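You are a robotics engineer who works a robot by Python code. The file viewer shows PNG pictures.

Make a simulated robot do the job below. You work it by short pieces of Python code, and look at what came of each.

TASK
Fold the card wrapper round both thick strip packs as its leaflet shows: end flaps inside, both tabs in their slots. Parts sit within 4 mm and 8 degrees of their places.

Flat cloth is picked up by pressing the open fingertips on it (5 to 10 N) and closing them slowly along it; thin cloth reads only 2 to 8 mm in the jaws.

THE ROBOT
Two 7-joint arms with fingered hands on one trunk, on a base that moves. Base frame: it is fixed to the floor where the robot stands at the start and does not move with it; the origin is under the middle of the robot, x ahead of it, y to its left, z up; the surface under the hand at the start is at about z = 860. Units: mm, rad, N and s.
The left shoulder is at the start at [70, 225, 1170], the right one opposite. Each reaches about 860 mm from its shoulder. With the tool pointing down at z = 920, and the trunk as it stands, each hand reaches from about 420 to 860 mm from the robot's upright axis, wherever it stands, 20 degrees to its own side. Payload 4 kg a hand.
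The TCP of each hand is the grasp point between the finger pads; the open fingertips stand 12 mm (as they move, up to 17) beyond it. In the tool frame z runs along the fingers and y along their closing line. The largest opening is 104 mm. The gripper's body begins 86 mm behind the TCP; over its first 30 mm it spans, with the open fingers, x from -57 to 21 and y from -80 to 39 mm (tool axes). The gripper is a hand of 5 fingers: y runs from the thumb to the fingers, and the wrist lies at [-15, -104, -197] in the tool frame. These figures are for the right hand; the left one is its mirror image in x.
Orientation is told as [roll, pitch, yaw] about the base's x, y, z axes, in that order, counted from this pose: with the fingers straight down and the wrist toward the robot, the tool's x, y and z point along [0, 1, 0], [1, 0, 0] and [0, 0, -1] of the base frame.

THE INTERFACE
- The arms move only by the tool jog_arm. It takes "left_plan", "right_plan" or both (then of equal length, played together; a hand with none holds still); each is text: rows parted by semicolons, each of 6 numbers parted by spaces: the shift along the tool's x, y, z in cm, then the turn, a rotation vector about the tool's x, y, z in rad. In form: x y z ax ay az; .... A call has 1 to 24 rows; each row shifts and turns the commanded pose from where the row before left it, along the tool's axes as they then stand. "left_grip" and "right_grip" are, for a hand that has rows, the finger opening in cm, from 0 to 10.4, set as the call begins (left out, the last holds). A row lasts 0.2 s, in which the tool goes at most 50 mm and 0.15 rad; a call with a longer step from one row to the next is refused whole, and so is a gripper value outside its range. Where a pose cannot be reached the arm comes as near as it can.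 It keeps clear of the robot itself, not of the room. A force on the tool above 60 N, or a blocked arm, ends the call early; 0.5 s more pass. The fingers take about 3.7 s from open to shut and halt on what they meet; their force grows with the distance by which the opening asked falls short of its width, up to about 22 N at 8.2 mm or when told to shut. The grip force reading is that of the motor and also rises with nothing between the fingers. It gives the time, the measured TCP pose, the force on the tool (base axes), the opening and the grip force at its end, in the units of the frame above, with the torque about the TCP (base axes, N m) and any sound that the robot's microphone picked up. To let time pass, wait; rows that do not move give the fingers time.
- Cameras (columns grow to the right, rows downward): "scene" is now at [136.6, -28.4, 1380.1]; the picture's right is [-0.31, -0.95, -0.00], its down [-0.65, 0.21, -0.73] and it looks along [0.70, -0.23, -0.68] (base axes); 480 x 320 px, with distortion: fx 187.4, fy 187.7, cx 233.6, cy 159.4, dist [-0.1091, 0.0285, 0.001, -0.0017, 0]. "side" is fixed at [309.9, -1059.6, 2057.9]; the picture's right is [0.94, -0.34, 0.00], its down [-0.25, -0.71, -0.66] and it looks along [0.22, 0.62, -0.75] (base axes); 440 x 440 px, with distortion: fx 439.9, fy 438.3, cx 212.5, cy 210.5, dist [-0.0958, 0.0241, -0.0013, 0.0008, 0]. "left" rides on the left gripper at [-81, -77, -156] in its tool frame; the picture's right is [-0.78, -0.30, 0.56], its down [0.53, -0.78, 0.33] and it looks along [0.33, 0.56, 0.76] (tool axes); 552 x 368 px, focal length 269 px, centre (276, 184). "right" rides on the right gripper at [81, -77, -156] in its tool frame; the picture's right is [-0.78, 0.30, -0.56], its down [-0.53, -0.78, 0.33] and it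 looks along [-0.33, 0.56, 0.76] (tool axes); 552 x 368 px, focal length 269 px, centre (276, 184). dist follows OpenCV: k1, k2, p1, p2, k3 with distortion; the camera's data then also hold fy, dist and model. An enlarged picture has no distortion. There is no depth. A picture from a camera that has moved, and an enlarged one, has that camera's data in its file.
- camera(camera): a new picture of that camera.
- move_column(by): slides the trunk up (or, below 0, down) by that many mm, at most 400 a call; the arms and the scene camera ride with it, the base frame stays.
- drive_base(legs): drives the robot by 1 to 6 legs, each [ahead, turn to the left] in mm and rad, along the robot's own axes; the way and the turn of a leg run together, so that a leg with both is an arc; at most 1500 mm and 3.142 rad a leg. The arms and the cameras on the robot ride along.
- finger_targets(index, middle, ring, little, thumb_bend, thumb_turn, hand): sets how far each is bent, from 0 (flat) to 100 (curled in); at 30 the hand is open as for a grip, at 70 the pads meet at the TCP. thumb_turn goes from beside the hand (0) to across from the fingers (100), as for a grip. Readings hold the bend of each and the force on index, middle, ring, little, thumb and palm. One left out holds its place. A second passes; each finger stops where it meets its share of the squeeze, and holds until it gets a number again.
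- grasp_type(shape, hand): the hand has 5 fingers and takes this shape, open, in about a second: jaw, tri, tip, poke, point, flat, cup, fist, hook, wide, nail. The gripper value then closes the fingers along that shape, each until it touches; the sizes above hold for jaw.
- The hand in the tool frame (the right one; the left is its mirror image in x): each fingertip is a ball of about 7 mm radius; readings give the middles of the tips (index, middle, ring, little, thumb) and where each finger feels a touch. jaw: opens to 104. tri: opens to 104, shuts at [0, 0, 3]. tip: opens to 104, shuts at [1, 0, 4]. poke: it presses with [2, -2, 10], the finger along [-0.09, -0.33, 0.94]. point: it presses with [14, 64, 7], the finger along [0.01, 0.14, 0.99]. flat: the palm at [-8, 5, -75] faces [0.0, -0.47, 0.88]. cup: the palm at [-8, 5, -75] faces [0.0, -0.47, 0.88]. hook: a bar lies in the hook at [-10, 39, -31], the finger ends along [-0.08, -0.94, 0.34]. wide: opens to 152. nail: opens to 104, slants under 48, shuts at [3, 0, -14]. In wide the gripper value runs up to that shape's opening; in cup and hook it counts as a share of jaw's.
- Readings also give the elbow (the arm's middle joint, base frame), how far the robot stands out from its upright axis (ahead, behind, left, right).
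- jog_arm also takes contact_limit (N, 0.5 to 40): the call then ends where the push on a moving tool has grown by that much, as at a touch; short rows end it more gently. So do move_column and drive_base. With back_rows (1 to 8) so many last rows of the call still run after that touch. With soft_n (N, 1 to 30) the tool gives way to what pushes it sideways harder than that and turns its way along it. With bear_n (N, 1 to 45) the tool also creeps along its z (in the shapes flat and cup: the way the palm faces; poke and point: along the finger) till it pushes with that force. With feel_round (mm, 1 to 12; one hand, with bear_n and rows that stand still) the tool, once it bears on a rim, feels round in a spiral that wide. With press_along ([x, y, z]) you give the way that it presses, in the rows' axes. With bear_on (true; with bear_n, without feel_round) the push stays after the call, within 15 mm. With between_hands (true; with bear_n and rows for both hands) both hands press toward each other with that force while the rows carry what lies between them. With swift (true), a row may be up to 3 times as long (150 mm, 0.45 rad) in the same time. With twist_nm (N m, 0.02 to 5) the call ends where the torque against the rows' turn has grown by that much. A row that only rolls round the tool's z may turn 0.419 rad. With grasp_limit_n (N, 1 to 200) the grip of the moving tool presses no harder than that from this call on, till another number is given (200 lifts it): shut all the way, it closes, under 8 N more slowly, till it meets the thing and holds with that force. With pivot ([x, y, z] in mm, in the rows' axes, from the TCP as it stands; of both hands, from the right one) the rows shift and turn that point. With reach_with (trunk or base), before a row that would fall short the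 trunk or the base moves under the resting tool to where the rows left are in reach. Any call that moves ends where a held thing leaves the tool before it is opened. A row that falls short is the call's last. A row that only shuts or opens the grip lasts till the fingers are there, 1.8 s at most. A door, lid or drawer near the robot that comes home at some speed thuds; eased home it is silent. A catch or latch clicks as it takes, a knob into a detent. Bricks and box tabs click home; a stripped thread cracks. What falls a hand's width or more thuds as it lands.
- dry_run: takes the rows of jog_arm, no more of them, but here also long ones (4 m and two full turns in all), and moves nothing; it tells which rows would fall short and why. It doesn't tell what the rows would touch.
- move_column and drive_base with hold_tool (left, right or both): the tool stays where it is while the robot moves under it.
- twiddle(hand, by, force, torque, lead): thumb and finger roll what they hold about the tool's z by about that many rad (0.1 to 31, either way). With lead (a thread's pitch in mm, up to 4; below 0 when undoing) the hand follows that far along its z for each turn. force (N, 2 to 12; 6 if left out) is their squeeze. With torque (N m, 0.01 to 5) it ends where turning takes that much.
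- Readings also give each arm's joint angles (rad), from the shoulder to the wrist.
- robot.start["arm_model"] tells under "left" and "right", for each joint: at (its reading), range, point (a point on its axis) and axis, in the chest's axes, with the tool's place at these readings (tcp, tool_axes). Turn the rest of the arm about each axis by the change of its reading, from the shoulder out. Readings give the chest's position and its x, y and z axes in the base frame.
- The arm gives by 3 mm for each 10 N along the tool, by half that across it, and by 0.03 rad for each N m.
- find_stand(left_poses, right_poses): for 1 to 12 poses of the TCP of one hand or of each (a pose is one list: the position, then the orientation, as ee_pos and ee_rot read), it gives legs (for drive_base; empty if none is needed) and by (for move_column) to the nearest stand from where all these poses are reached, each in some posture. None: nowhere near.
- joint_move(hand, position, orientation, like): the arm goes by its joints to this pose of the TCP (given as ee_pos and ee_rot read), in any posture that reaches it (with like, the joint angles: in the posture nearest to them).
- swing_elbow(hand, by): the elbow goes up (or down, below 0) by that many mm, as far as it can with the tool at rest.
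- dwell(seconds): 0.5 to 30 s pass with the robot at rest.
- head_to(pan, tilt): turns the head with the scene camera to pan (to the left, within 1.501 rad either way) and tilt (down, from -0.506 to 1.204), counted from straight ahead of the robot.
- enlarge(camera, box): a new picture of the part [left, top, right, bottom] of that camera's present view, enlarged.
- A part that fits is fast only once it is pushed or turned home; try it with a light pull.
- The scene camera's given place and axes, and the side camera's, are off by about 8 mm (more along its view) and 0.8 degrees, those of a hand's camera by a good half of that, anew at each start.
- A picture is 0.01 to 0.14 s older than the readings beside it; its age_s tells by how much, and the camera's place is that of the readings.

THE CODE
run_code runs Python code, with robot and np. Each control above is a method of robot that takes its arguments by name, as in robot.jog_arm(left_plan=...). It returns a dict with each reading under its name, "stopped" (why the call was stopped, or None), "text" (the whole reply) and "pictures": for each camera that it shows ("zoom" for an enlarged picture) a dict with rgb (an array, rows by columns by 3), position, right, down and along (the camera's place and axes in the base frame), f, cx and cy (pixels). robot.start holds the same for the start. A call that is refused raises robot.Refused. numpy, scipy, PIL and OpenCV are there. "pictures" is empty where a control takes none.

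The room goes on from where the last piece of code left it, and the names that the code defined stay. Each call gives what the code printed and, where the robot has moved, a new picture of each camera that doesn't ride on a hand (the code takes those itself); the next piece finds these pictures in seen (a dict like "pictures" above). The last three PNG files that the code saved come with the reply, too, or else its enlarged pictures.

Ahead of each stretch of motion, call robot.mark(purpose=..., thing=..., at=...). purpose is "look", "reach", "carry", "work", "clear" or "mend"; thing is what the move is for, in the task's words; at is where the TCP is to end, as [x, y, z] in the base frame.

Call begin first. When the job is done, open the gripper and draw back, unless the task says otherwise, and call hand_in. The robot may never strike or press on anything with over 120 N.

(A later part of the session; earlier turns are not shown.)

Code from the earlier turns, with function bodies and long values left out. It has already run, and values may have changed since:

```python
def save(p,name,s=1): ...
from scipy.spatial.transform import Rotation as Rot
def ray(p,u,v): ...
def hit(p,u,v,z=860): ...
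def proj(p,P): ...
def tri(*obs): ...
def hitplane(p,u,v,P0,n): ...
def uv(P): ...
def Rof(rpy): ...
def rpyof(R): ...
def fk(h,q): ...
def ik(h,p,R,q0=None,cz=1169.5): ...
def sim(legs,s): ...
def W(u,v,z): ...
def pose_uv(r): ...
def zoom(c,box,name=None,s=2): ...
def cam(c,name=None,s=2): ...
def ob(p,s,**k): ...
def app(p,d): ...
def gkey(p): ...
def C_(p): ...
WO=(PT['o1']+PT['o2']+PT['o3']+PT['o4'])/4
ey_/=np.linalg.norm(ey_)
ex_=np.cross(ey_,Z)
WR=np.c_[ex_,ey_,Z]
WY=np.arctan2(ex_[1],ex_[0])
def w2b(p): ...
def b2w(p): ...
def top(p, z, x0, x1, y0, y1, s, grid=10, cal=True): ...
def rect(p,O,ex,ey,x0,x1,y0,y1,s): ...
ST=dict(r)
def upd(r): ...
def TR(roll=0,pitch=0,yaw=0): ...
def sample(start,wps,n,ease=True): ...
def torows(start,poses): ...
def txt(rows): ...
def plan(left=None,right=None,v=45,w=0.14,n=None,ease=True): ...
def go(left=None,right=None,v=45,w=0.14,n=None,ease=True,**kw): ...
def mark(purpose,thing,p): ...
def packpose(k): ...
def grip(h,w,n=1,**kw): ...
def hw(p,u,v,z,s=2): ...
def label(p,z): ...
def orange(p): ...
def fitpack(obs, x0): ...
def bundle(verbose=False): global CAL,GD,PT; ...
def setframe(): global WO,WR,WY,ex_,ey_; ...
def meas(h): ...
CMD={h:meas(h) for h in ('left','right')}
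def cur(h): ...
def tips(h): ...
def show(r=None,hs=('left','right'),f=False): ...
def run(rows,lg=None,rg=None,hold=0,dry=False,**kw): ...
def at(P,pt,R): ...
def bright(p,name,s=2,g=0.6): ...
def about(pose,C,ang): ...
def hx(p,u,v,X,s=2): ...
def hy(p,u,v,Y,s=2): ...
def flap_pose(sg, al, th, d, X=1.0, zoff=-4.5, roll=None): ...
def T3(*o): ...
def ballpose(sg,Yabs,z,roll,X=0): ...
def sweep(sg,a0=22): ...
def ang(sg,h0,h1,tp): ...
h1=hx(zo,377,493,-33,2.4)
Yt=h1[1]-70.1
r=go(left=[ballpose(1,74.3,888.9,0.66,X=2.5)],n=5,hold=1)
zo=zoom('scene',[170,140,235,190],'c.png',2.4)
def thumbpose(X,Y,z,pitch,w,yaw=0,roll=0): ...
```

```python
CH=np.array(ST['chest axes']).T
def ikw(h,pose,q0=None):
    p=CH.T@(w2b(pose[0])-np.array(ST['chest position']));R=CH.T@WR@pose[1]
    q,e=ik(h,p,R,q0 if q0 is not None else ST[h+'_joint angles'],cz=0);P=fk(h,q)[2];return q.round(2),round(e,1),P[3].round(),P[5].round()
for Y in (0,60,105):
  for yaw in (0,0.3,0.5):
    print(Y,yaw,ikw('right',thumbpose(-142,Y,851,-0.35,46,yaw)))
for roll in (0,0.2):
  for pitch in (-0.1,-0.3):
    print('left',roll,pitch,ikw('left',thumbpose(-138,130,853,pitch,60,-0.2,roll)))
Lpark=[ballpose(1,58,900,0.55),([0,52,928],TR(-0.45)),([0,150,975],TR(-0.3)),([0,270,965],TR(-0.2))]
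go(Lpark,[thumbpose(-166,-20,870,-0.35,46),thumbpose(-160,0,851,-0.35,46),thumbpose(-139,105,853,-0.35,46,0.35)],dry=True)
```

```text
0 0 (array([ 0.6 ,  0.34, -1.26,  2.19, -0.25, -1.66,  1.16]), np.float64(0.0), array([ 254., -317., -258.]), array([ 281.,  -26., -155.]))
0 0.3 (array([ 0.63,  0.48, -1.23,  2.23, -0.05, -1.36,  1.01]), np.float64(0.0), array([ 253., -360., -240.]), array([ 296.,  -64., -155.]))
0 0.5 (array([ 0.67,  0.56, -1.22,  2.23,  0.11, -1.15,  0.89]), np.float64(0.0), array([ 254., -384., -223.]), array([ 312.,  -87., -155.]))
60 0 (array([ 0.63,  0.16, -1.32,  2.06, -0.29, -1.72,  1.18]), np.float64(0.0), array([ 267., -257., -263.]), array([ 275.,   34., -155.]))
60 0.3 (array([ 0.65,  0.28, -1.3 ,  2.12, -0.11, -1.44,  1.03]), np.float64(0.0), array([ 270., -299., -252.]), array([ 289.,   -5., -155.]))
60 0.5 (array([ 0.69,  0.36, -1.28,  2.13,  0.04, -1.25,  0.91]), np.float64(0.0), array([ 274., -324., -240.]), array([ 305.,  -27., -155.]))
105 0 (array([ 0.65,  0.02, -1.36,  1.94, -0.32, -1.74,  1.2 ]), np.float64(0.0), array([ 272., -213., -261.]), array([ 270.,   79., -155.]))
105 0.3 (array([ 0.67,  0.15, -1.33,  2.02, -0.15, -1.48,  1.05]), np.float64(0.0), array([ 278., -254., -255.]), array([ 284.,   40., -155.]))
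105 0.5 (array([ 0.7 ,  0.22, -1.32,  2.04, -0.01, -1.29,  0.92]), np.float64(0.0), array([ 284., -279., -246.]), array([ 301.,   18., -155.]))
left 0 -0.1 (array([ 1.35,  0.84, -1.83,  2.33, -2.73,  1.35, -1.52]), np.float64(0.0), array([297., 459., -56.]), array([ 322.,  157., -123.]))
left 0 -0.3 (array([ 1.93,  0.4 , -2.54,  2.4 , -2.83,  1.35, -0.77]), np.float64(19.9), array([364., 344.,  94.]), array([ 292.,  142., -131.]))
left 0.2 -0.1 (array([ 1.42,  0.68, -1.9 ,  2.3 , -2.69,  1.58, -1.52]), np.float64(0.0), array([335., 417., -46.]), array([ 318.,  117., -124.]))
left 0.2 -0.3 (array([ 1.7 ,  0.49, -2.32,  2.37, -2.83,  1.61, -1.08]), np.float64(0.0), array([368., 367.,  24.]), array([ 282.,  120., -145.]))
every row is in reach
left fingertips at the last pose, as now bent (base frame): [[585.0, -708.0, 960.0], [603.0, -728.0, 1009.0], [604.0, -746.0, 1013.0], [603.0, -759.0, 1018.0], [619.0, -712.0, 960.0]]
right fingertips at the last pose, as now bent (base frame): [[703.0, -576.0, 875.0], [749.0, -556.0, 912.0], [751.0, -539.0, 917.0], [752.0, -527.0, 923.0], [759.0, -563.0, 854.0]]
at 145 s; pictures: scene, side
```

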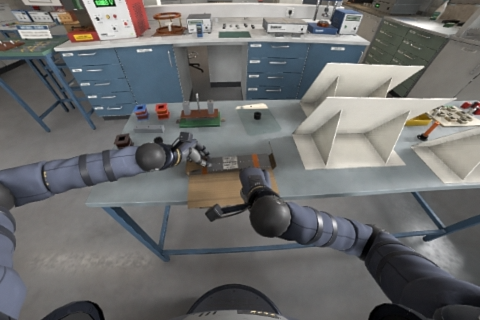

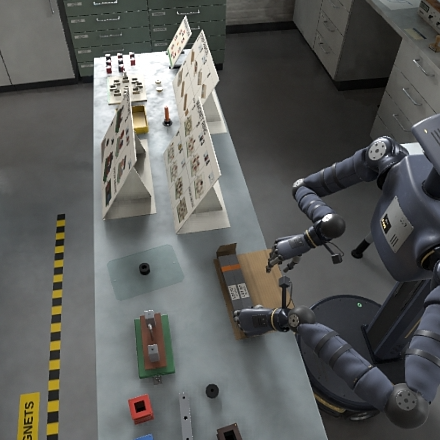

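```python
Wd=30
def lip_pose(g,Y=20,s=18.5,zi=870.5,extra=0,Xc=-131):
    g=np.radians(g);pitch=-0.5;D=Wd+15
    for i in range(30):
        psi=np.pi/2-np.radians(20)+pitch-g
        h=(8.3/np.cos(psi)+(23.7-s)*np.tan(psi) if psi>0 else 8.3)+0.75-extra
        X=Xc-s*np.cos(g)-h*np.sin(g);z=860.8+s*np.sin(g)-h*np.cos(g)
        pitch=0.5*pitch+0.5*np.arcsin((z-zi-0.7)/D)
    return thumbpose(X,Y,z,pitch,Wd),(round(X,1),round(z,1),round(pitch,2))
for g in (0,10,20,30,45,60,75,90,105,120,130): print(g,lip_pose(g)[1])
mark('work','left end flap: set its crease square',ballpose(1,76.3,888.9,0.66,2.5)[0])
r=go(left=[ballpose(1,76.3,888.9,0.66,X=2.5)],n=1);show(r,['left'])
Lpark=[ballpose(1,60,897,0.58,2),([1,52,926],TR(-0.48)),([0,130,968],TR(-0.36)),([5,235,955],TR(-0.3))]
Rw=[thumbpose(-166,-8,872,-0.45,Wd),thumbpose(-164,14,849,-0.6,Wd),thumbpose(-152,20,845.5,-0.62,Wd)]
go(Lpark,Rw,dry=True)
mark('reach',"lip of the wrapper's cover",Rw[-1][0])
r=go(Lpark,Rw,v=34,rg=Wd,grasp_limit_n=200);show(r,f=True)
zo=zoom('scene',[170,135,290,215],'c.png',2.4);zn=cam('right','a.png');zq=zoom('side',[215,255,315,355],'b.png')
```

```text
0 (np.float64(-149.5), np.float64(846.0), np.float64(-0.59))
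10 (np.float64(-151.6), np.float64(850.3), np.float64(-0.48))
20 (np.float64(-152.9), np.float64(854.9), np.float64(-0.37))
30 (np.float64(-153.2), np.float64(859.4), np.float64(-0.27))
45 (np.float64(-152.0), np.float64(866.0), np.float64(-0.12))
60 (np.float64(-149.1), np.float64(871.7), np.float64(0.01))
75 (np.float64(-144.7), np.float64(876.3), np.float64(0.11))
90 (np.float64(-140.0), np.float64(879.3), np.float64(0.18))
105 (np.float64(-135.0), np.float64(881.0), np.float64(0.22))
120 (np.float64(-129.6), np.float64(881.3), np.float64(0.23))
130 (np.float64(-126.0), np.float64(880.8), np.float64(0.21))
t 145.2 stopped None {'left_touch': [[4.7, 17.5, 10.5], None, None, None, [4.7, -19.5, 3.8]]}
left p [  3.8  77.  893. ] cmd [  3.7  78.3 891.5] rpy [-0.658 -0.001 -0.001] F [-0.81 -1.61  2.7 ] T [0.05 0.06 0.04] w 19.3 gf 0.0 [0.4, 0.0, 0.0, 0.1, 3.0, 0.1] q [1.262, 0.916, -1.611, 1.972, -2.515, 0.674, -1.351]
  touch w [[21.3, 74.2, 881.8], None, None, None, [-15.7, 78.4, 887.1]]
every row is in reach
left fingertips at the last pose, as now bent (base frame): [[585.0, -672.0, 951.0], [602.0, -697.0, 997.0], [602.0, -716.0, 999.0], [602.0, -728.0, 1003.0], [617.0, -675.0, 952.0]]
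right fingertips at the last pose, as now bent (base frame): [[739.0, -475.0, 877.0], [797.0, -473.0, 899.0], [806.0, -458.0, 903.0], [813.0, -448.0, 907.0], [789.0, -481.0, 842.0]]
t 148.1 stopped None {}
left p [  5.4 234.9 954.5] cmd [  5.1 235.  954.8] rpy [-0.303  0.    -0.   ] F [ 1.15 -0.36  0.5 ] T [0.01 0.03 0.  ] w 18.4 gf 0.0 [0.0, 0.1, 0.1, 0.0, 0.0, 0.0] q [1.559, 1.216, -1.653, 2.047, -2.068, 0.922, -1.927]
  tips tool [[0.1, 16.3, 3.4], [8.0, -4.7, -46.8], [24.9, -7.0, -55.5], [35.8, -7.8, -62.3], [0.6, -17.1, 2.8]] bend [62.0, 93.0, 95.0, 96.0, 63.0, 100.0] 
  tips w [[21.7, 234.0, 951.2], [0.7, 256.5, 996.8], [-1.6, 275.3, 1000.0], [-2.4, 287.7, 1003.3], [-11.7, 234.7, 951.6]] elbow [-298.13  546.81 1165.5 ]
right p [-132.4   19.5  863.2] cmd [-134.3   19.8  861.9] rpy [-0.003 -0.617 -0.001] F [ 0.02 -0.2   0.7 ] T [ 0.01 -0.02 -0.01] w 28.7 gf 0.1 [0.0, 0.0, 0.0, 0.0, 0.0, 0.0] q [0.538, 0.34, -1.47, 2.175, -0.67, -1.614, 1.299]
  tips tool [[-0.4, 21.8, 3.6], [-7.5, -4.2, -46.8], [-25.6, -6.9, -55.4], [-35.4, -9.0, -59.9], [0.8, -22.9, 2.9]] bend [57.0, 93.0, 95.0, 96.0, 59.0, 100.0] 
  tips w [[-112.6, 19.1, 872.9], [-162.9, 12.2, 899.0], [-170.2, -5.9, 904.5], [-174.5, -15.7, 906.9], [-149.4, 20.3, 847.6]] elbow [-357.71 -299.99  896.7 ]
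at 148 s; pictures: scene, side, c.png, a.png, b.png
```

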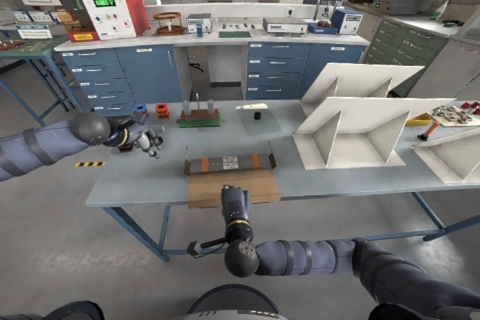

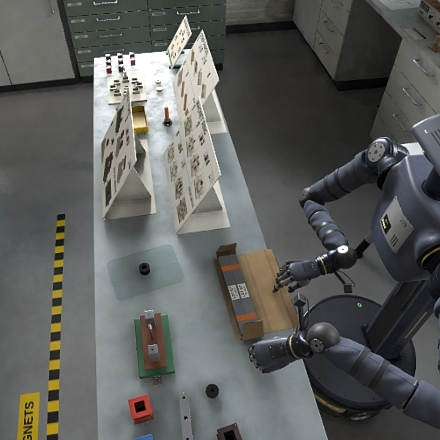

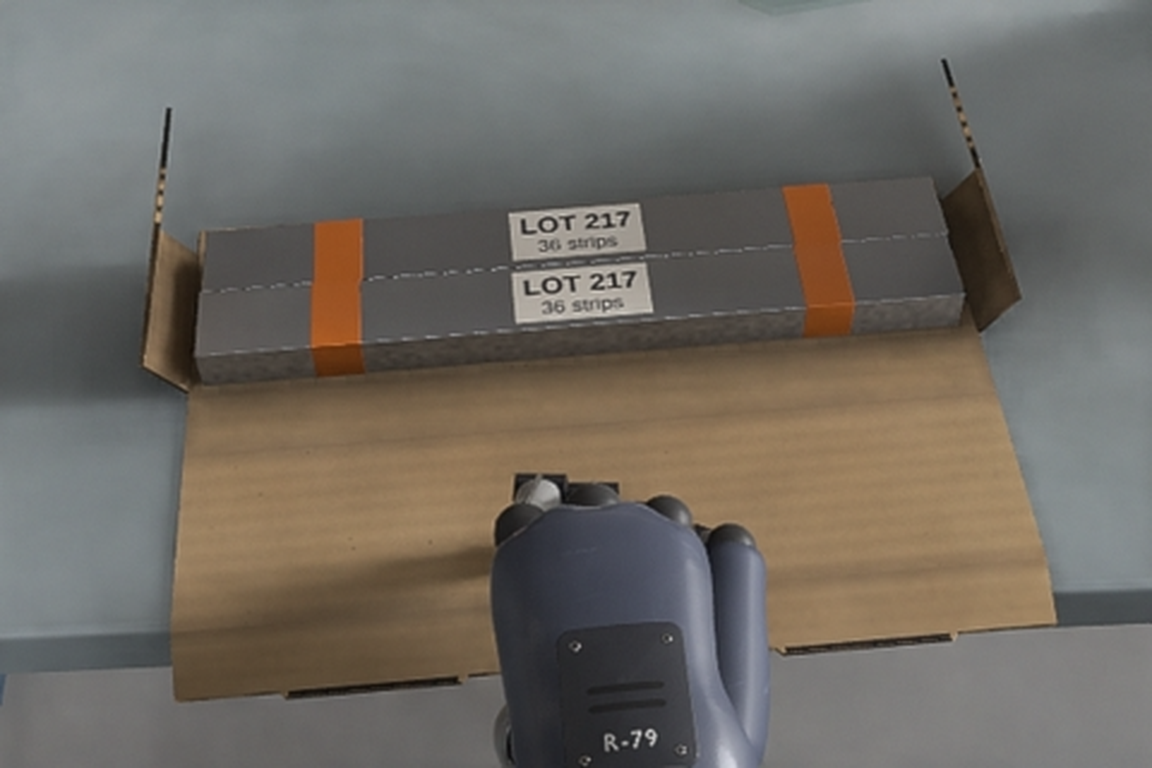

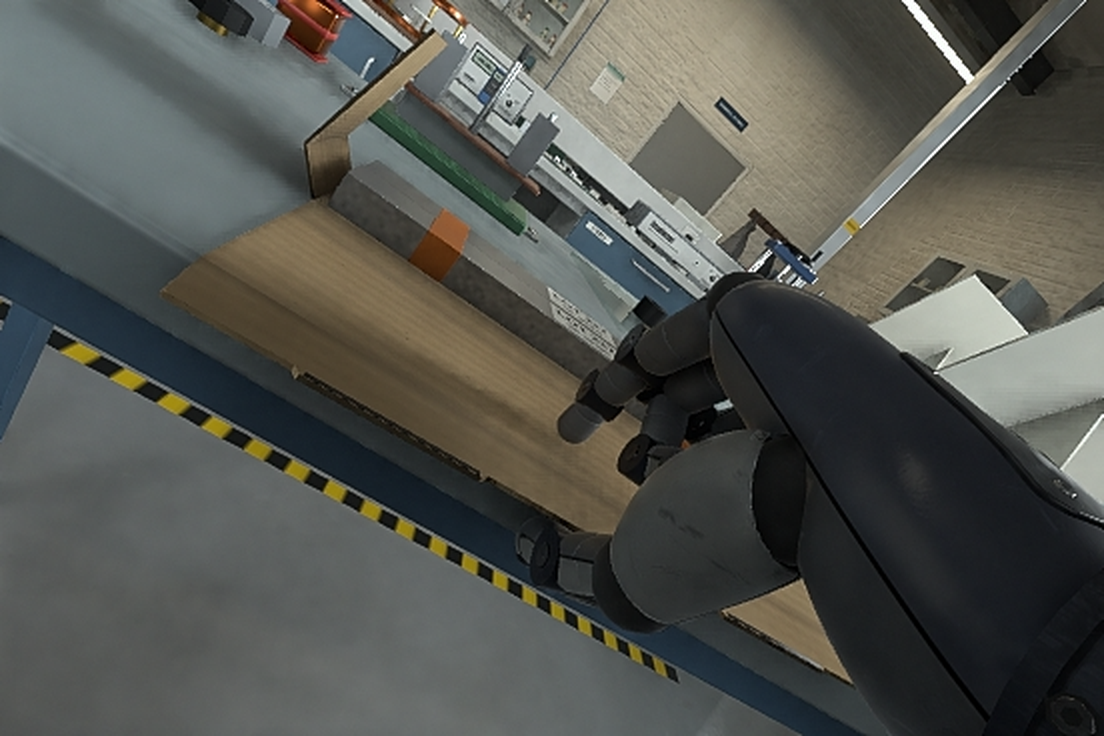

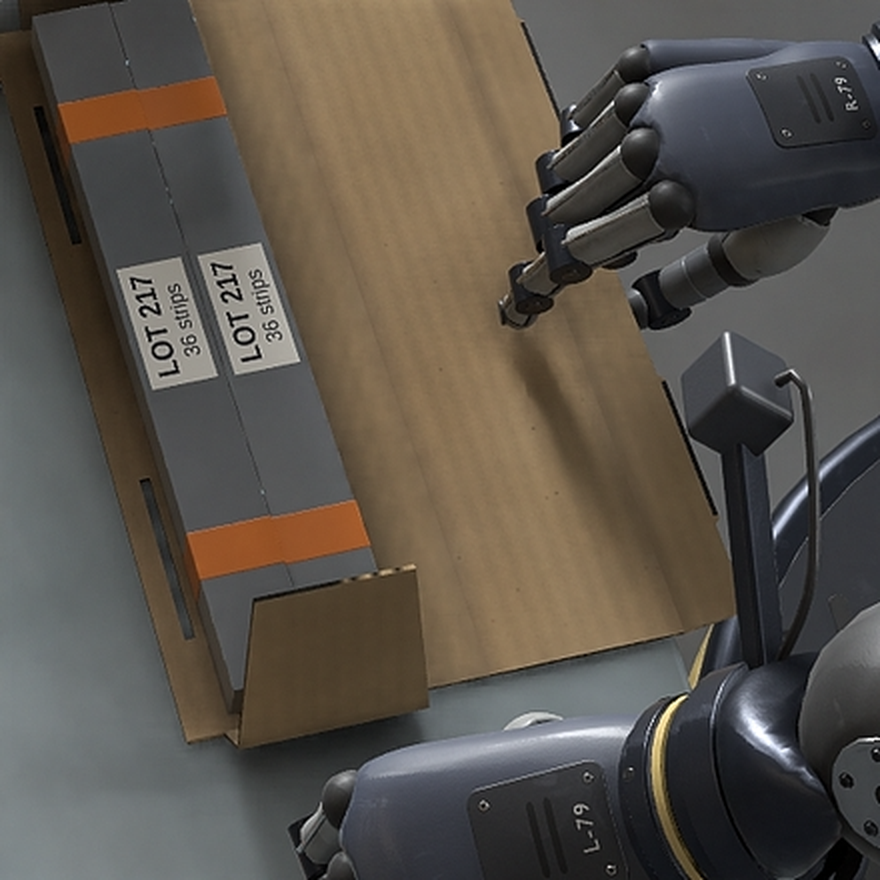

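```python
ang(1,hx(zo,187,390,-33,2.4),hx(zo,142,363,-33,2.4),hx(zo,158,222,-27,2.4))
ang(-1,hx(zo,980,331,-33,2.4),hx(zo,1021,298,-33,2.4),hx(zo,978,168,-27,2.4))
print(hw(zo,175,699,861.5,2.4),hw(zo,1056,624,861.5,2.4))
ps=[lip_pose(g)[0] for g in (3,9,17,26,36,47,59,72,85,98,110,120)]
rows=torows(cur('right'),ps);print(np.abs(rows).max(0));run({'right':rows},dry=True)
mark('work',"lip of the wrapper's cover: bend it",lip_pose(140)[0][0])
r=run({'right':rows},hold=2);show(r,['right'],f=True)
zo=zoom('scene',[170,135,290,215],'c.png',2.4);zn=cam('right','a.png');zq=zoom('side',[215,255,315,355],'b.png')
```

```text
[-33.  146.6 862. ] [-33.  159.2 879.6] [-27.  141.7 945.7] wall 54.4 outer 50.5 total 104.9
[ -33.  -146.   860.3] [ -33.  -158.4  878.2] [ -27.  -133.4  943.4] wall 55.2 outer 55.8 total 111.0
[-154.74  143.25  861.5 ] [-156.06 -141.35  861.5 ]
[0.02 0.4  0.2  0.11 0.   0.  ]
every row is in reach
right fingertips at the last pose, as now bent (base frame): [[717.0, -473.0, 871.0], [732.0, -466.0, 926.0], [735.0, -449.0, 935.0], [736.0, -438.0, 941.0], [761.0, -478.0, 882.0]]
t 151.3 stopped None {'left_mean force': [-0.22, 0.27, -0.37], 'right_mean force': [6.0, -1.62, 2.4], 'right_touch': [[5.0, 11.9, 10.0], None, None, None, [-0.2, -21.0, 1.4]]}
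right p [-109.4   21.7  881. ] cmd [-106.5   20.   879.2] rpy [0.007 0.227 0.003] F [-4.61 -0.16  1.5 ] T [ 0.04 -0.1  -0.02] w 26.9 gf 0.7 [4.5, 0.0, 0.1, 0.1, 3.8, 0.0] q [0.843, 0.173, -1.038, 1.915, 0.51, -1.906, 1.087]
  tips tool [[1.3, 12.1, 1.2], [-9.0, -4.2, -51.2], [-25.1, -6.6, -59.2], [-36.0, -6.9, -64.4], [-0.5, -25.5, 2.9]] bend [69.0, 95.0, 97.0, 98.0, 57.0, 100.0] 
  tips w [[-97.9, 23.1, 877.1], [-102.0, 12.4, 931.8], [-102.5, -3.8, 940.0], [-101.6, -14.7, 945.1], [-134.9, 21.2, 883.9]] elbow [-265.12 -256.57  957.8 ]
  touch w [[-100.1, 26.8, 868.6], None, None, None, [-130.2, 21.5, 884.4]]
at 151 s; pictures: scene, side, c.png, a.png, b.png
```

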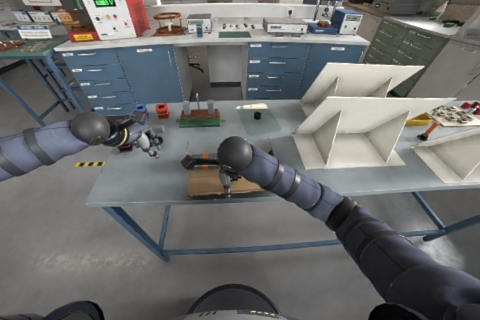

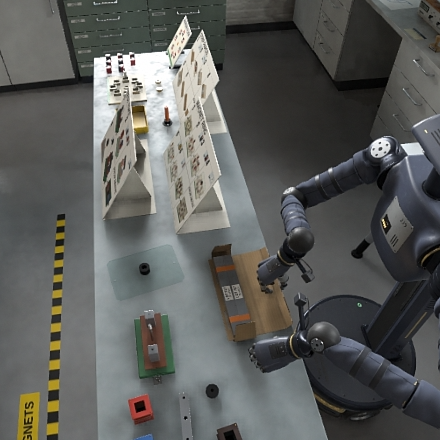

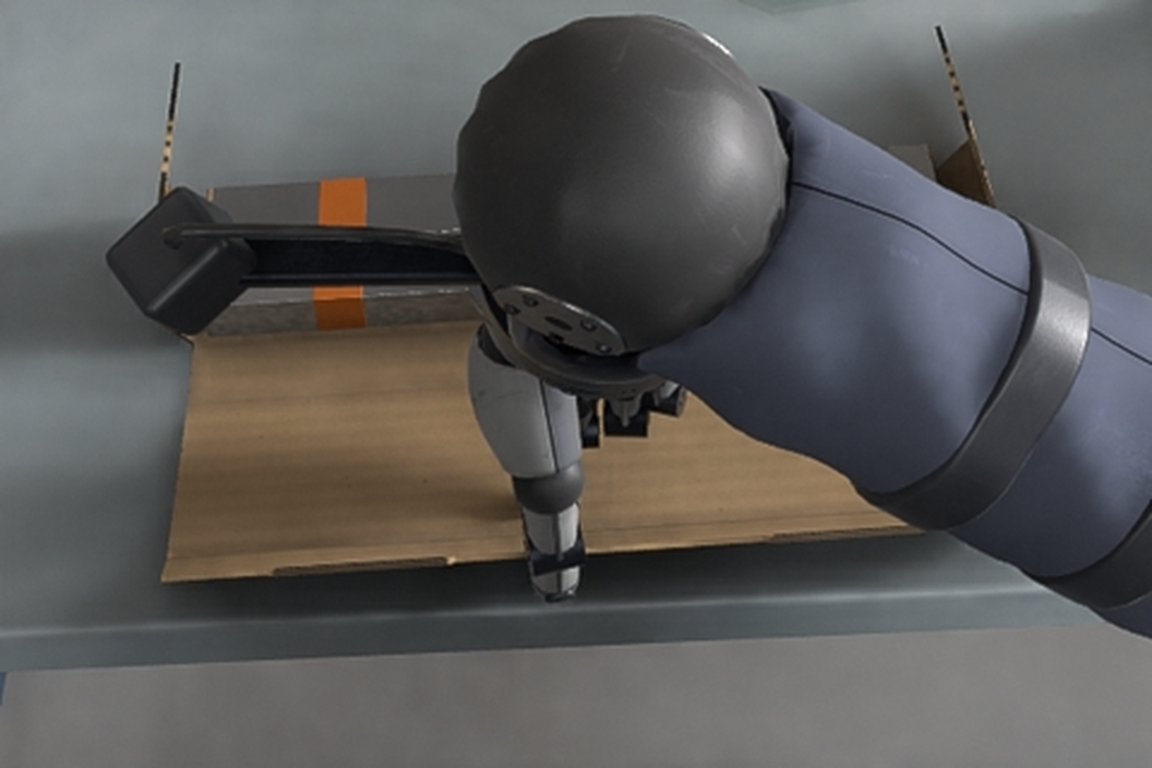

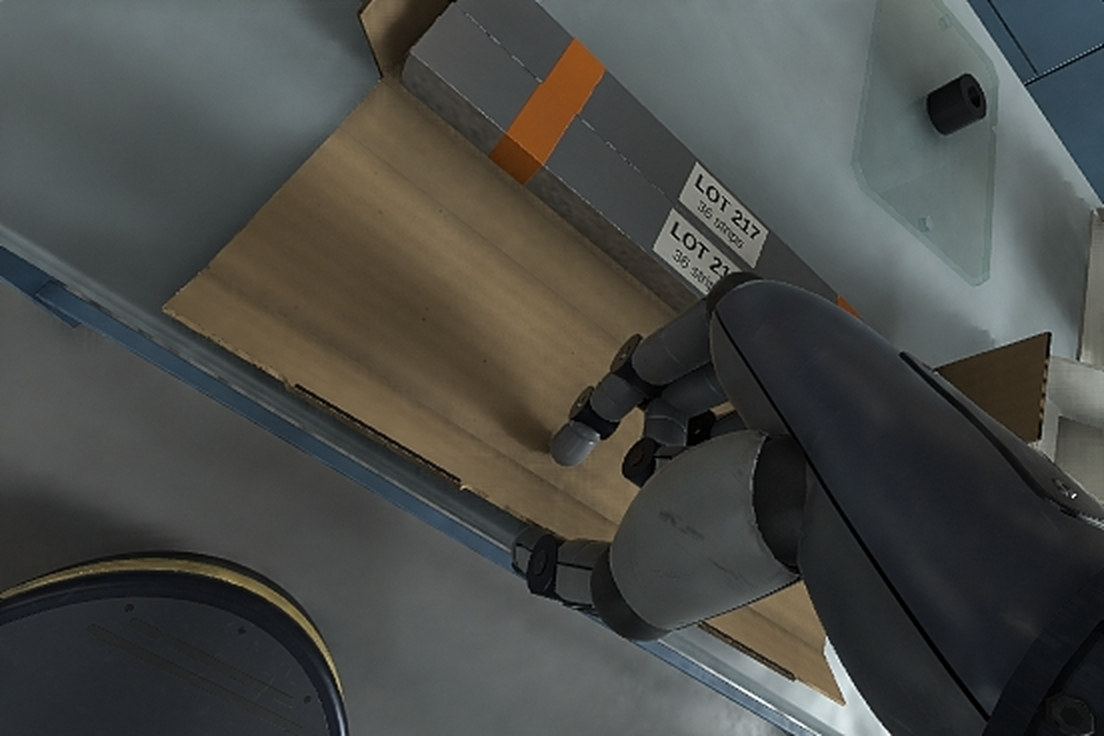

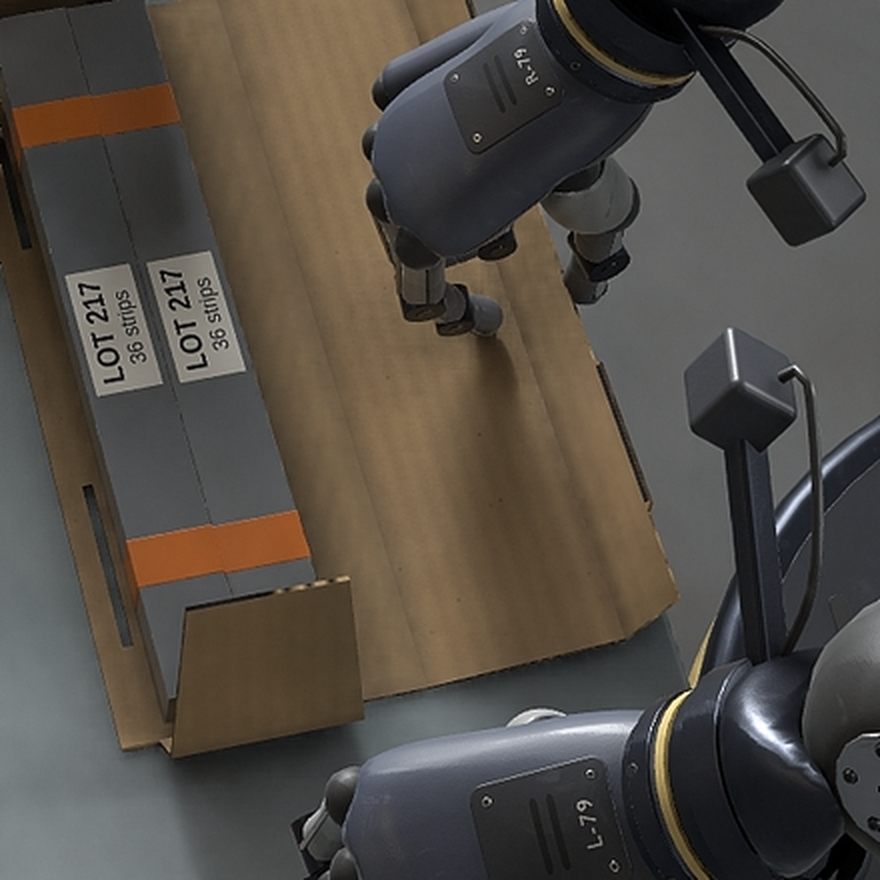

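```python
MODEL=dict(bnl=(45.5,-146.2),bnr=(45.5,146),il=(-33.3,-146.3),ir=(-33.3,146.1),s1=(37.3,110.5),s2=(37.3,48.3),s3=(37.3,-48.3),s4=(37.3,-110.3))
def reframe(meas_):
    global WO,WR,WY,ex_,ey_
    A=np.array([MODEL[n] for n,_ in meas_],float);B=np.array([p[:2] for _,p in meas_])
    a_,b_=A-A.mean(0),B-B.mean(0);th=np.arctan2((a_[:,0]*b_[:,1]-a_[:,1]*b_[:,0]).sum(),(a_*b_).sum())
    M=Rot.from_rotvec([0,0,th]).as_matrix();t=np.r_[B.mean(0)-M[:2,:2]@A.mean(0),0]
    print('shift',t,'turn %.4f'%th,'res',np.linalg.norm(A@M[:2,:2].T+t[:2]-B,axis=1).round(1))
    WO=w2b(t);WR=WR@M;ex_,ey_=WR[:,0],WR[:,1];WY+=th
    for h in CMD: CMD[h]=(M.T@(CMD[h][0]-t),M.T@CMD[h][1])
zr_=zoom('side',[200,235,280,315],'a.png');zl_=zoom('side',[215,285,295,365],'b.png');L11=cam('left','c.png')
```

```text
at 151 s; pictures: a.png, b.png, c.png
```

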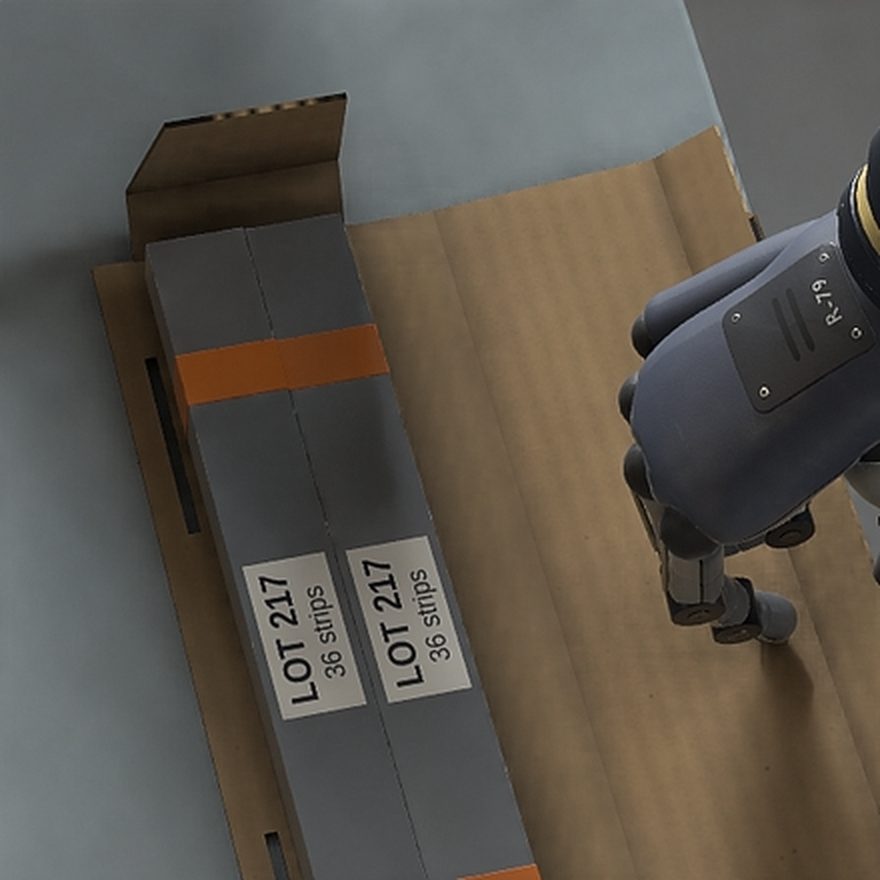

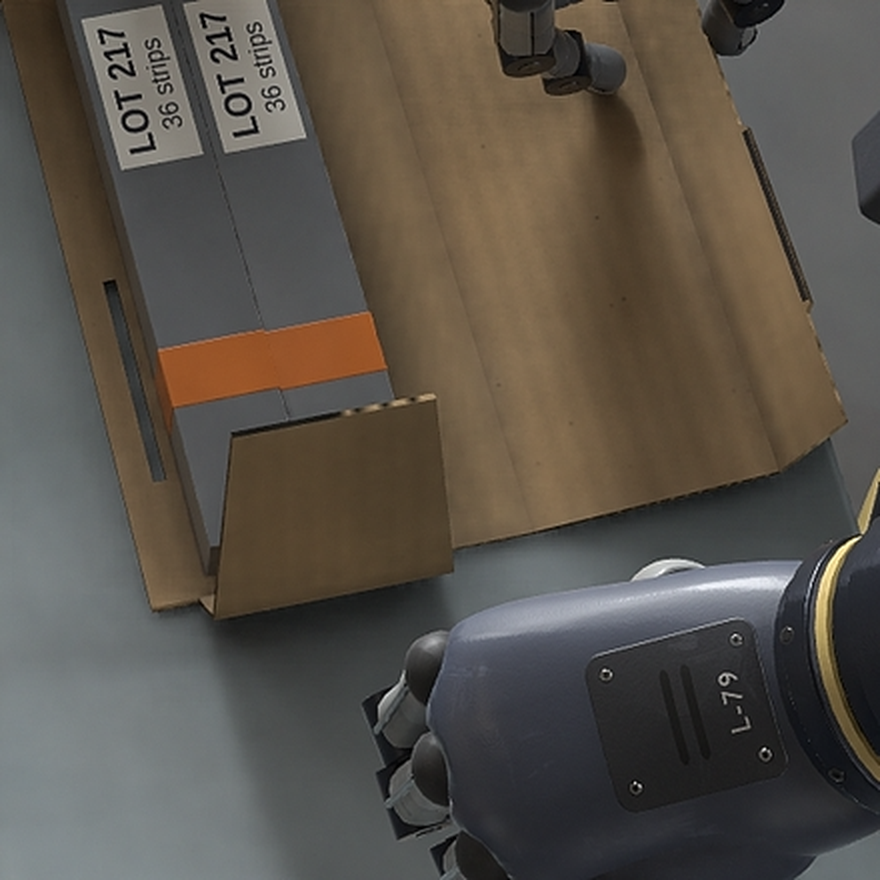

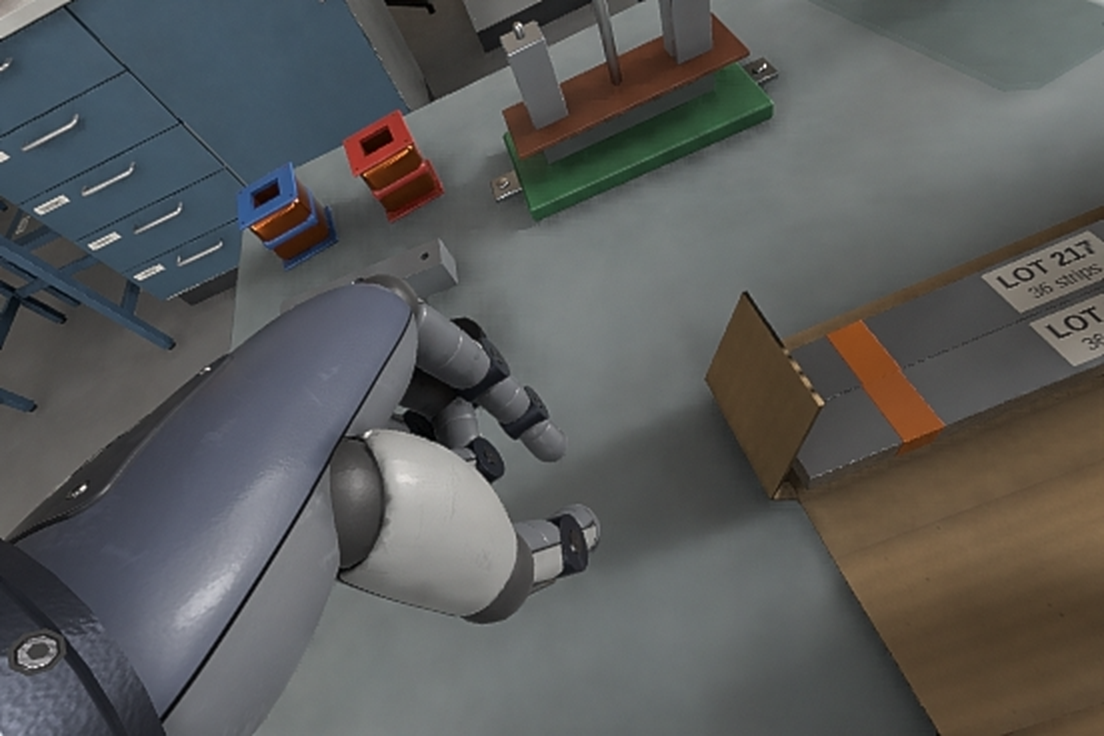

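```python
WO0,WR0=WO.copy(),WR.copy()
reframe([('bnl',hw(zr_,92,268,861.5)),('s4',hw(zr_,145,360,861.5)),('s3',hw(zr_,189,534,861.5)),('s2',hw(zl_,103,282,861.5)),('s1',hw(zl_,154,481,861.5)),('bnr',hw(zl_,152,610,861.5))])
print('packs',hw(zr_,146,244,879.5),hw(zr_,341,213,879.5),hw(zl_,158,350,879.7),hw(zl_,372,313,879.7))
print('cover',hy(zl_,535,531,146),hy(zl_,779,472,146),hy(zl_,847,421,143),T3((zl_,2,847,421),(zo,2.4,162,581),(zn,2,163,308)),T3((zl_,2,779,472),(zn,2,206,268)))
print('table edge',b2w(WO0+WR0@[-127,146,860]),b2w(WO0+WR0@[-143.5,-146,860]),'leaflet',b2w(WO0+WR0@[-44,-264,860]),b2w(WO0+WR0@[147,-275,860]),b2w(WO0+WR0@[-2,-267,1126]))
show(None,f=True)
```

```text
shift [18.84 -1.36  0.  ] turn -0.0201 res [0.5 0.2 0.8 0.7 0.4 0.6]
packs [  30.78 -139.08  879.5 ] [ -29.06 -138.16  879.5 ] [ 29.58  81.45 879.7 ] [-30.88  82.71 879.7 ]
cover [-60.78 146.   862.3 ] [-129.23  146.    868.76] [-147.12  143.    885.73] (array([-147.7,  143.2,  884.8]), [0.6, 0.5, 0.4]) (array([-129.6,  146.2,  868.6]), [0.4, 0.4])
table edge [-148.78  144.4   860.  ] [-159.41 -147.88  860.  ] leaflet [ -57.55 -263.85  860.  ] [ 133.63 -271.01  860.  ] [ -15.5  -266.01 1126.  ]
left p [-20.5 234.7 955.8] cmd [-18.5 236.  954.8] rpy [-0.303  0.     0.02 ] F [-0.51  0.03  0.3 ] T [-0.    0.07  0.  ] w 18.4 gf 0.1 [0.0, 0.1, 0.0, 0.0, 0.1, 0.0] q [1.56, 1.215, -1.653, 2.049, -2.066, 0.923, -1.927]
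  tips tool [[0.1, 16.3, 3.4], [8.0, -4.7, -46.8], [24.9, -7.0, -55.5], [35.8, -7.8, -62.3], [0.6, -17.1, 2.8]] bend [62.0, 93.0, 95.0, 96.0, 63.0, 100.0] 
  tips w [[-4.2, 234.1, 952.5], [-25.7, 256.2, 998.1], [-28.3, 274.9, 1001.3], [-29.4, 287.3, 1004.6], [-37.6, 234.1, 952.9]] elbow [-326.24  539.81 1164.  ]
right p [-128.7   20.5  881. ] cmd [-125.7   18.8  879.2] rpy [0.007 0.227 0.023] F [-4.61 -0.26  1.5 ] T [ 0.04 -0.09 -0.02] w 26.9 gf 0.7 [4.5, 0.0, 0.1, 0.1, 3.8, 0.0] q [0.843, 0.173, -1.038, 1.915, 0.51, -1.906, 1.087]
  tips tool [[1.3, 12.1, 1.2], [-9.0, -4.2, -51.2], [-25.1, -6.6, -59.2], [-36.0, -6.9, -64.4], [-0.5, -25.5, 2.9]] bend [69.0, 95.0, 97.0, 98.0, 57.0, 100.0] 
  tips w [[-117.2, 22.1, 877.1], [-121.1, 11.3, 931.8], [-121.3, -4.9, 940.0], [-120.2, -15.8, 945.1], [-154.2, 19.4, 883.9]] elbow [-278.78 -260.86  957.8 ]
at 151 s; pictures: none, as the robot has not moved
```

```python
def lip2(g,pitch=-0.42,s=18,extra=0,Y=20,Xc=-131):
    g=np.radians(g);h=9.05-extra
    return thumbpose(Xc-s*np.cos(g)-h*np.sin(g),Y,860.8+s*np.sin(g)-h*np.cos(g),pitch,Wd)
Rw=[thumbpose(-151,19.5,881,-0.1,Wd,0.01),thumbpose(-151,20,877,-0.38,Wd),thumbpose(-149,20,872,-0.45,Wd)]
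Lw=[([-70,215,945],TR(-0.3,0.05)),([-91,150,915],TR(-0.3,0.1)),([-92,122,890],TR(-0.3,0.1))]
rr=torows(cur('right'),sample(cur('right'),Rw,8));ll=torows(cur('left'),sample(cur('left'),Lw,9))
rows={'right':np.r_[rr,np.zeros((3,6))],'left':np.r_[np.zeros((2,6)),ll]};run(rows,dry=True)
mark('mend','cover of the wrapper, which slid: hold it down with the left hand',[-92,122,874])
r=run(rows,lg=0);show(r,f=True)
zn=cam('right','a.png');L11=cam('left','c.png');zr_=zoom('side',[215,235,315,335],'b.png')
```

```text
every row is in reach
left fingertips at the last pose, as now bent (base frame): [[675.0, -569.0, 884.0], [686.0, -594.0, 932.0], [686.0, -613.0, 935.0], [685.0, -625.0, 939.0], [707.0, -574.0, 888.0]]
right fingertips at the last pose, as now bent (base frame): [[730.0, -476.0, 889.0], [768.0, -471.0, 930.0], [776.0, -456.0, 936.0], [781.0, -446.0, 941.0], [763.0, -480.0, 871.0]]
t 154.0 stopped None {'right_touch': [None, None, None, None, [0.0, -20.2, -9.1]]}
left p [-90.6 120.9 887.5] cmd [-91.6 121.7 889.2] rpy [-0.3    0.101 -0.   ] F [ 0.21 -0.07  0.5 ] T [-0.03  0.04  0.03] w 0.0 gf 3.0 [0.1, 0.1, 0.1, 0.0, 0.0, 0.0] q [1.422, 0.949, -1.712, 2.196, -2.342, 1.084, -1.489]
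  tips tool [[-2.1, 4.4, 3.8], [7.3, -3.8, -53.7], [25.5, -6.0, -61.5], [35.4, -8.1, -66.9], [-0.4, -5.6, 2.9]] bend [69.0, 97.0, 99.0, 100.0, 70.0, 100.0] 
  tips w [[-86.5, 117.8, 884.1], [-89.4, 143.8, 936.8], [-91.4, 163.5, 939.1], [-93.2, 174.5, 941.5], [-96.4, 119.7, 885.4]] elbow [-258.68  491.41 1135.8 ]
right p [-130.1   18.3  886.2] cmd [-129.8   19.5  885.2] rpy [ 0.01  -0.449 -0.002] F [ 0.06  0.31 -0.5 ] T [0.02 0.   0.  ] w 29.7 gf 0.0 [0.0, 0.1, 0.0, 0.0, 0.3, 0.1] q [0.808, 0.312, -1.475, 2.182, -0.251, -1.752, 1.375]
  tips tool [[-0.2, 22.3, 4.3], [-8.1, -3.5, -46.9], [-25.6, -6.9, -55.8], [-36.2, -7.9, -61.8], [0.2, -22.5, 2.9]] bend [58.0, 93.0, 95.0, 96.0, 59.0, 100.0] 
  tips w [[-108.1, 18.1, 892.0], [-153.6, 9.8, 926.9], [-160.5, -7.8, 933.2], [-164.0, -18.5, 938.1], [-149.1, 18.5, 873.8]] elbow [-302.35 -299.4   946.4 ]
  touch w [None, None, None, None, [-152.3, 18.2, 885.6]]
at 154 s; pictures: scene, side, a.png, c.png, b.png
```

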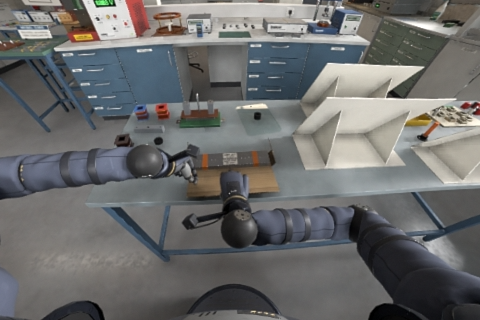

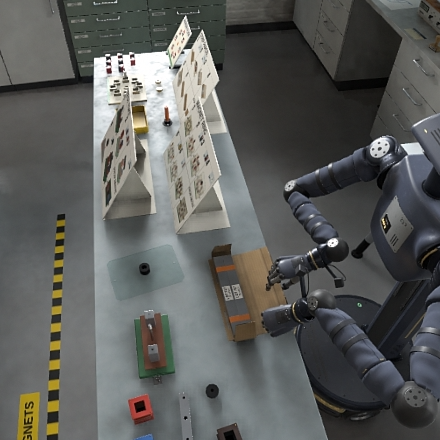

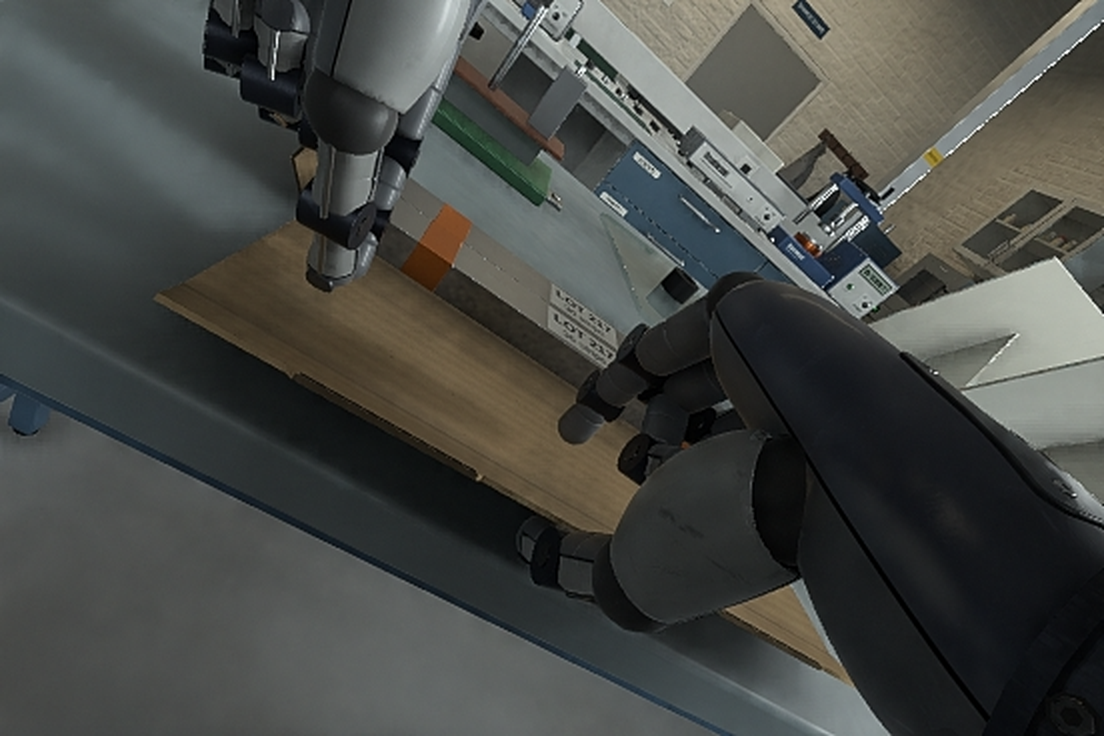

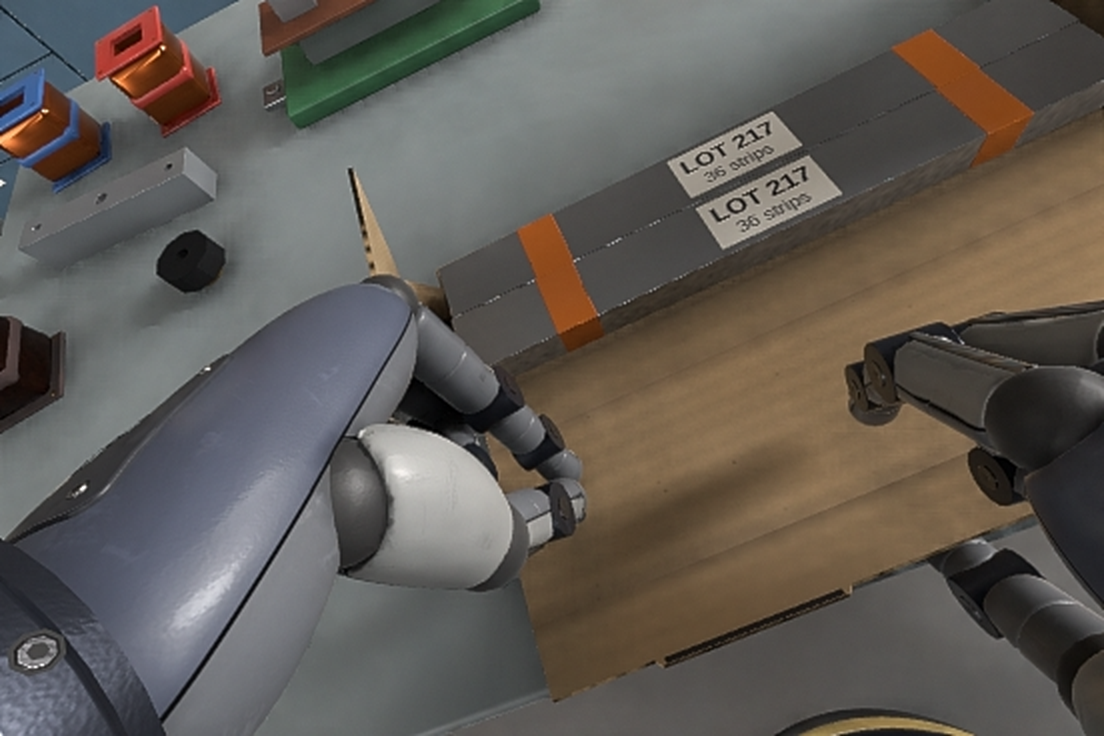

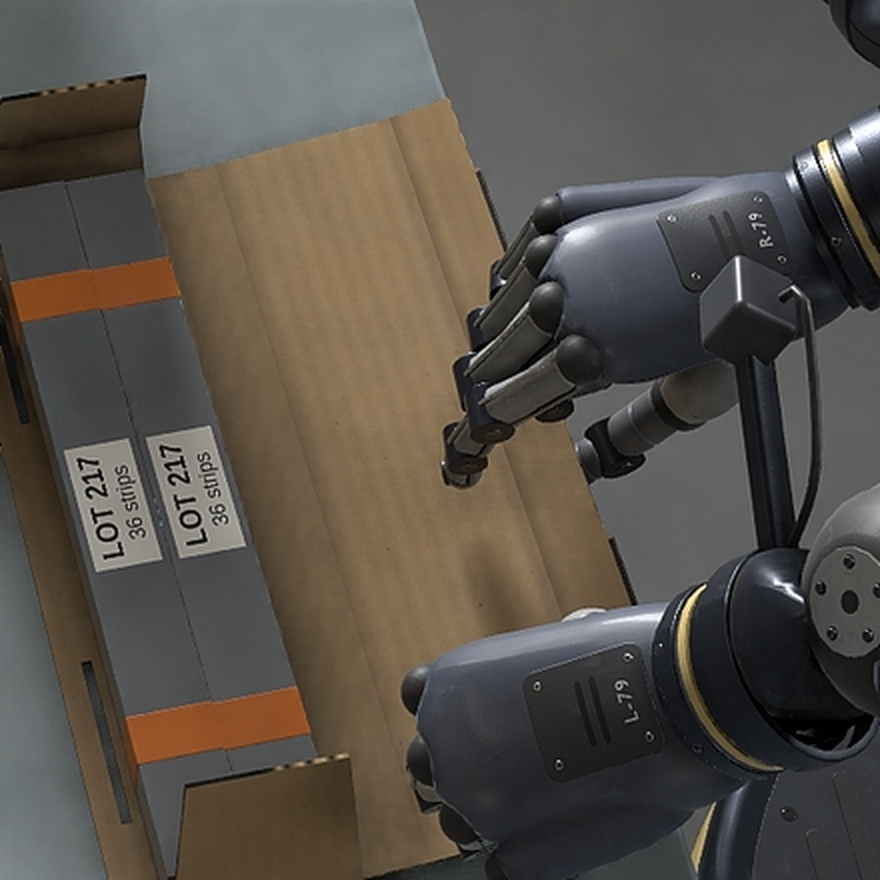

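```python
r=go(left=[([-93,122,876.5],TR(-0.3,0.1))],right=[thumbpose(-147.5,20,872,-0.43,Wd)],n=4);show(r)
pa=(cur('left')[1].T@np.array([0,0,-1.])).round(3).tolist()
r=run({'left':np.zeros((4,6))},bear_n=15,bear_on=True,press_along=pa);show(r,f=True)
zn=cam('right','a.png');L11=cam('left','c.png');zr_=zoom('side',[215,235,315,335],'b.png')
```

```text
t 155.3 stopped None {'right_touch': [None, None, None, None, [-0.3, -21.4, -8.5]]}
left p [-92.6 120.1 879. ] cmd [-93.  122.  876.5] rpy [-0.302  0.1   -0.   ] F [ 0.11 -0.79  4.4 ] T [-0.01  0.05  0.02] w 0.0 gf 7.5 [0.1, 0.0, 0.0, 0.0, 0.0, 0.0] q [1.398, 0.949, -1.719, 2.192, -2.377, 1.072, -1.477]
right p [-128.1   21.3  885.1] cmd [-127.9   20.   884.4] rpy [-0.001 -0.43   0.002] F [-0.86 -1.03 -2.2 ] T [ 0.01 -0.06  0.  ] w 32.5 gf 0.1 [0.0, 0.1, 0.1, 0.1, 2.3, 0.1] q [0.812, 0.302, -1.463, 2.168, -0.225, -1.756, 1.363]
  touch w [None, None, None, None, [-151.1, 21.0, 883.9]]
t 156.6 stopped None {'left_mean force': [-0.39, -0.41, 9.89], 'left_still pressing with': 15, 'left_touch': [None, None, None, None, [7.9, -3.7, 9.1]], 'right_mean force': [1.18, 0.4, -3.9], 'right_touch': [None, None, None, None, [0.6, -20.8, -4.2]]}
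left p [-90.4 122.8 876.1] cmd [-90.4 122.8 876.1] rpy [-0.307  0.093 -0.001] F [ 0.21  3.46 14.6 ] T [ 0.11  0.07 -0.04] w 0.0 gf 9.8 [0.0, 0.0, 0.0, 0.0, 16.4, 0.0] q [1.388, 0.948, -1.721, 2.183, -2.393, 1.061, -1.477]
  tips tool [[-2.7, 4.3, 5.3], [8.0, -4.0, -47.5], [24.5, -6.6, -55.4], [36.2, -8.4, -61.4], [2.6, -4.9, 1.9]] bend [67.0, 93.0, 95.0, 96.0, 70.0, 100.0] 
  tips w [[-86.6, 118.6, 871.5], [-90.4, 144.7, 919.1], [-92.7, 162.9, 921.9], [-94.3, 175.8, 924.3], [-95.6, 124.7, 874.0]] elbow [-263.83  487.14 1127.9 ]
  touch w [None, None, None, None, [-95.1, 127.6, 865.4]]
right p [-127.7   21.   883. ] cmd [-127.9   20.   884.4] rpy [-0.001 -0.431 -0.   ] F [-0.69 -0.81 -5.4 ] T [-0.04 -0.11  0.02] w 30.8 gf 0.1 [0.0, 0.0, 0.0, 0.0, 5.4, 0.0] q [0.81, 0.304, -1.464, 2.166, -0.229, -1.751, 1.365]
  tips tool [[-0.2, 22.3, 4.3], [-8.1, -3.5, -46.9], [-25.6, -6.9, -55.8], [-36.2, -7.9, -61.8], [-0.5, -24.3, 2.5]] bend [58.0, 93.0, 95.0, 96.0, 58.0, 100.0] 
  tips w [[-105.6, 20.8, 888.4], [-150.5, 13.0, 924.2], [-157.3, -4.5, 930.8], [-160.7, -15.1, 935.9], [-148.7, 20.5, 870.6]] elbow [-301.06 -297.8   952.1 ]
  touch w [None, None, None, None, [-148.3, 21.7, 878.1]]
at 157 s; pictures: scene, side, a.png, c.png, b.png
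```

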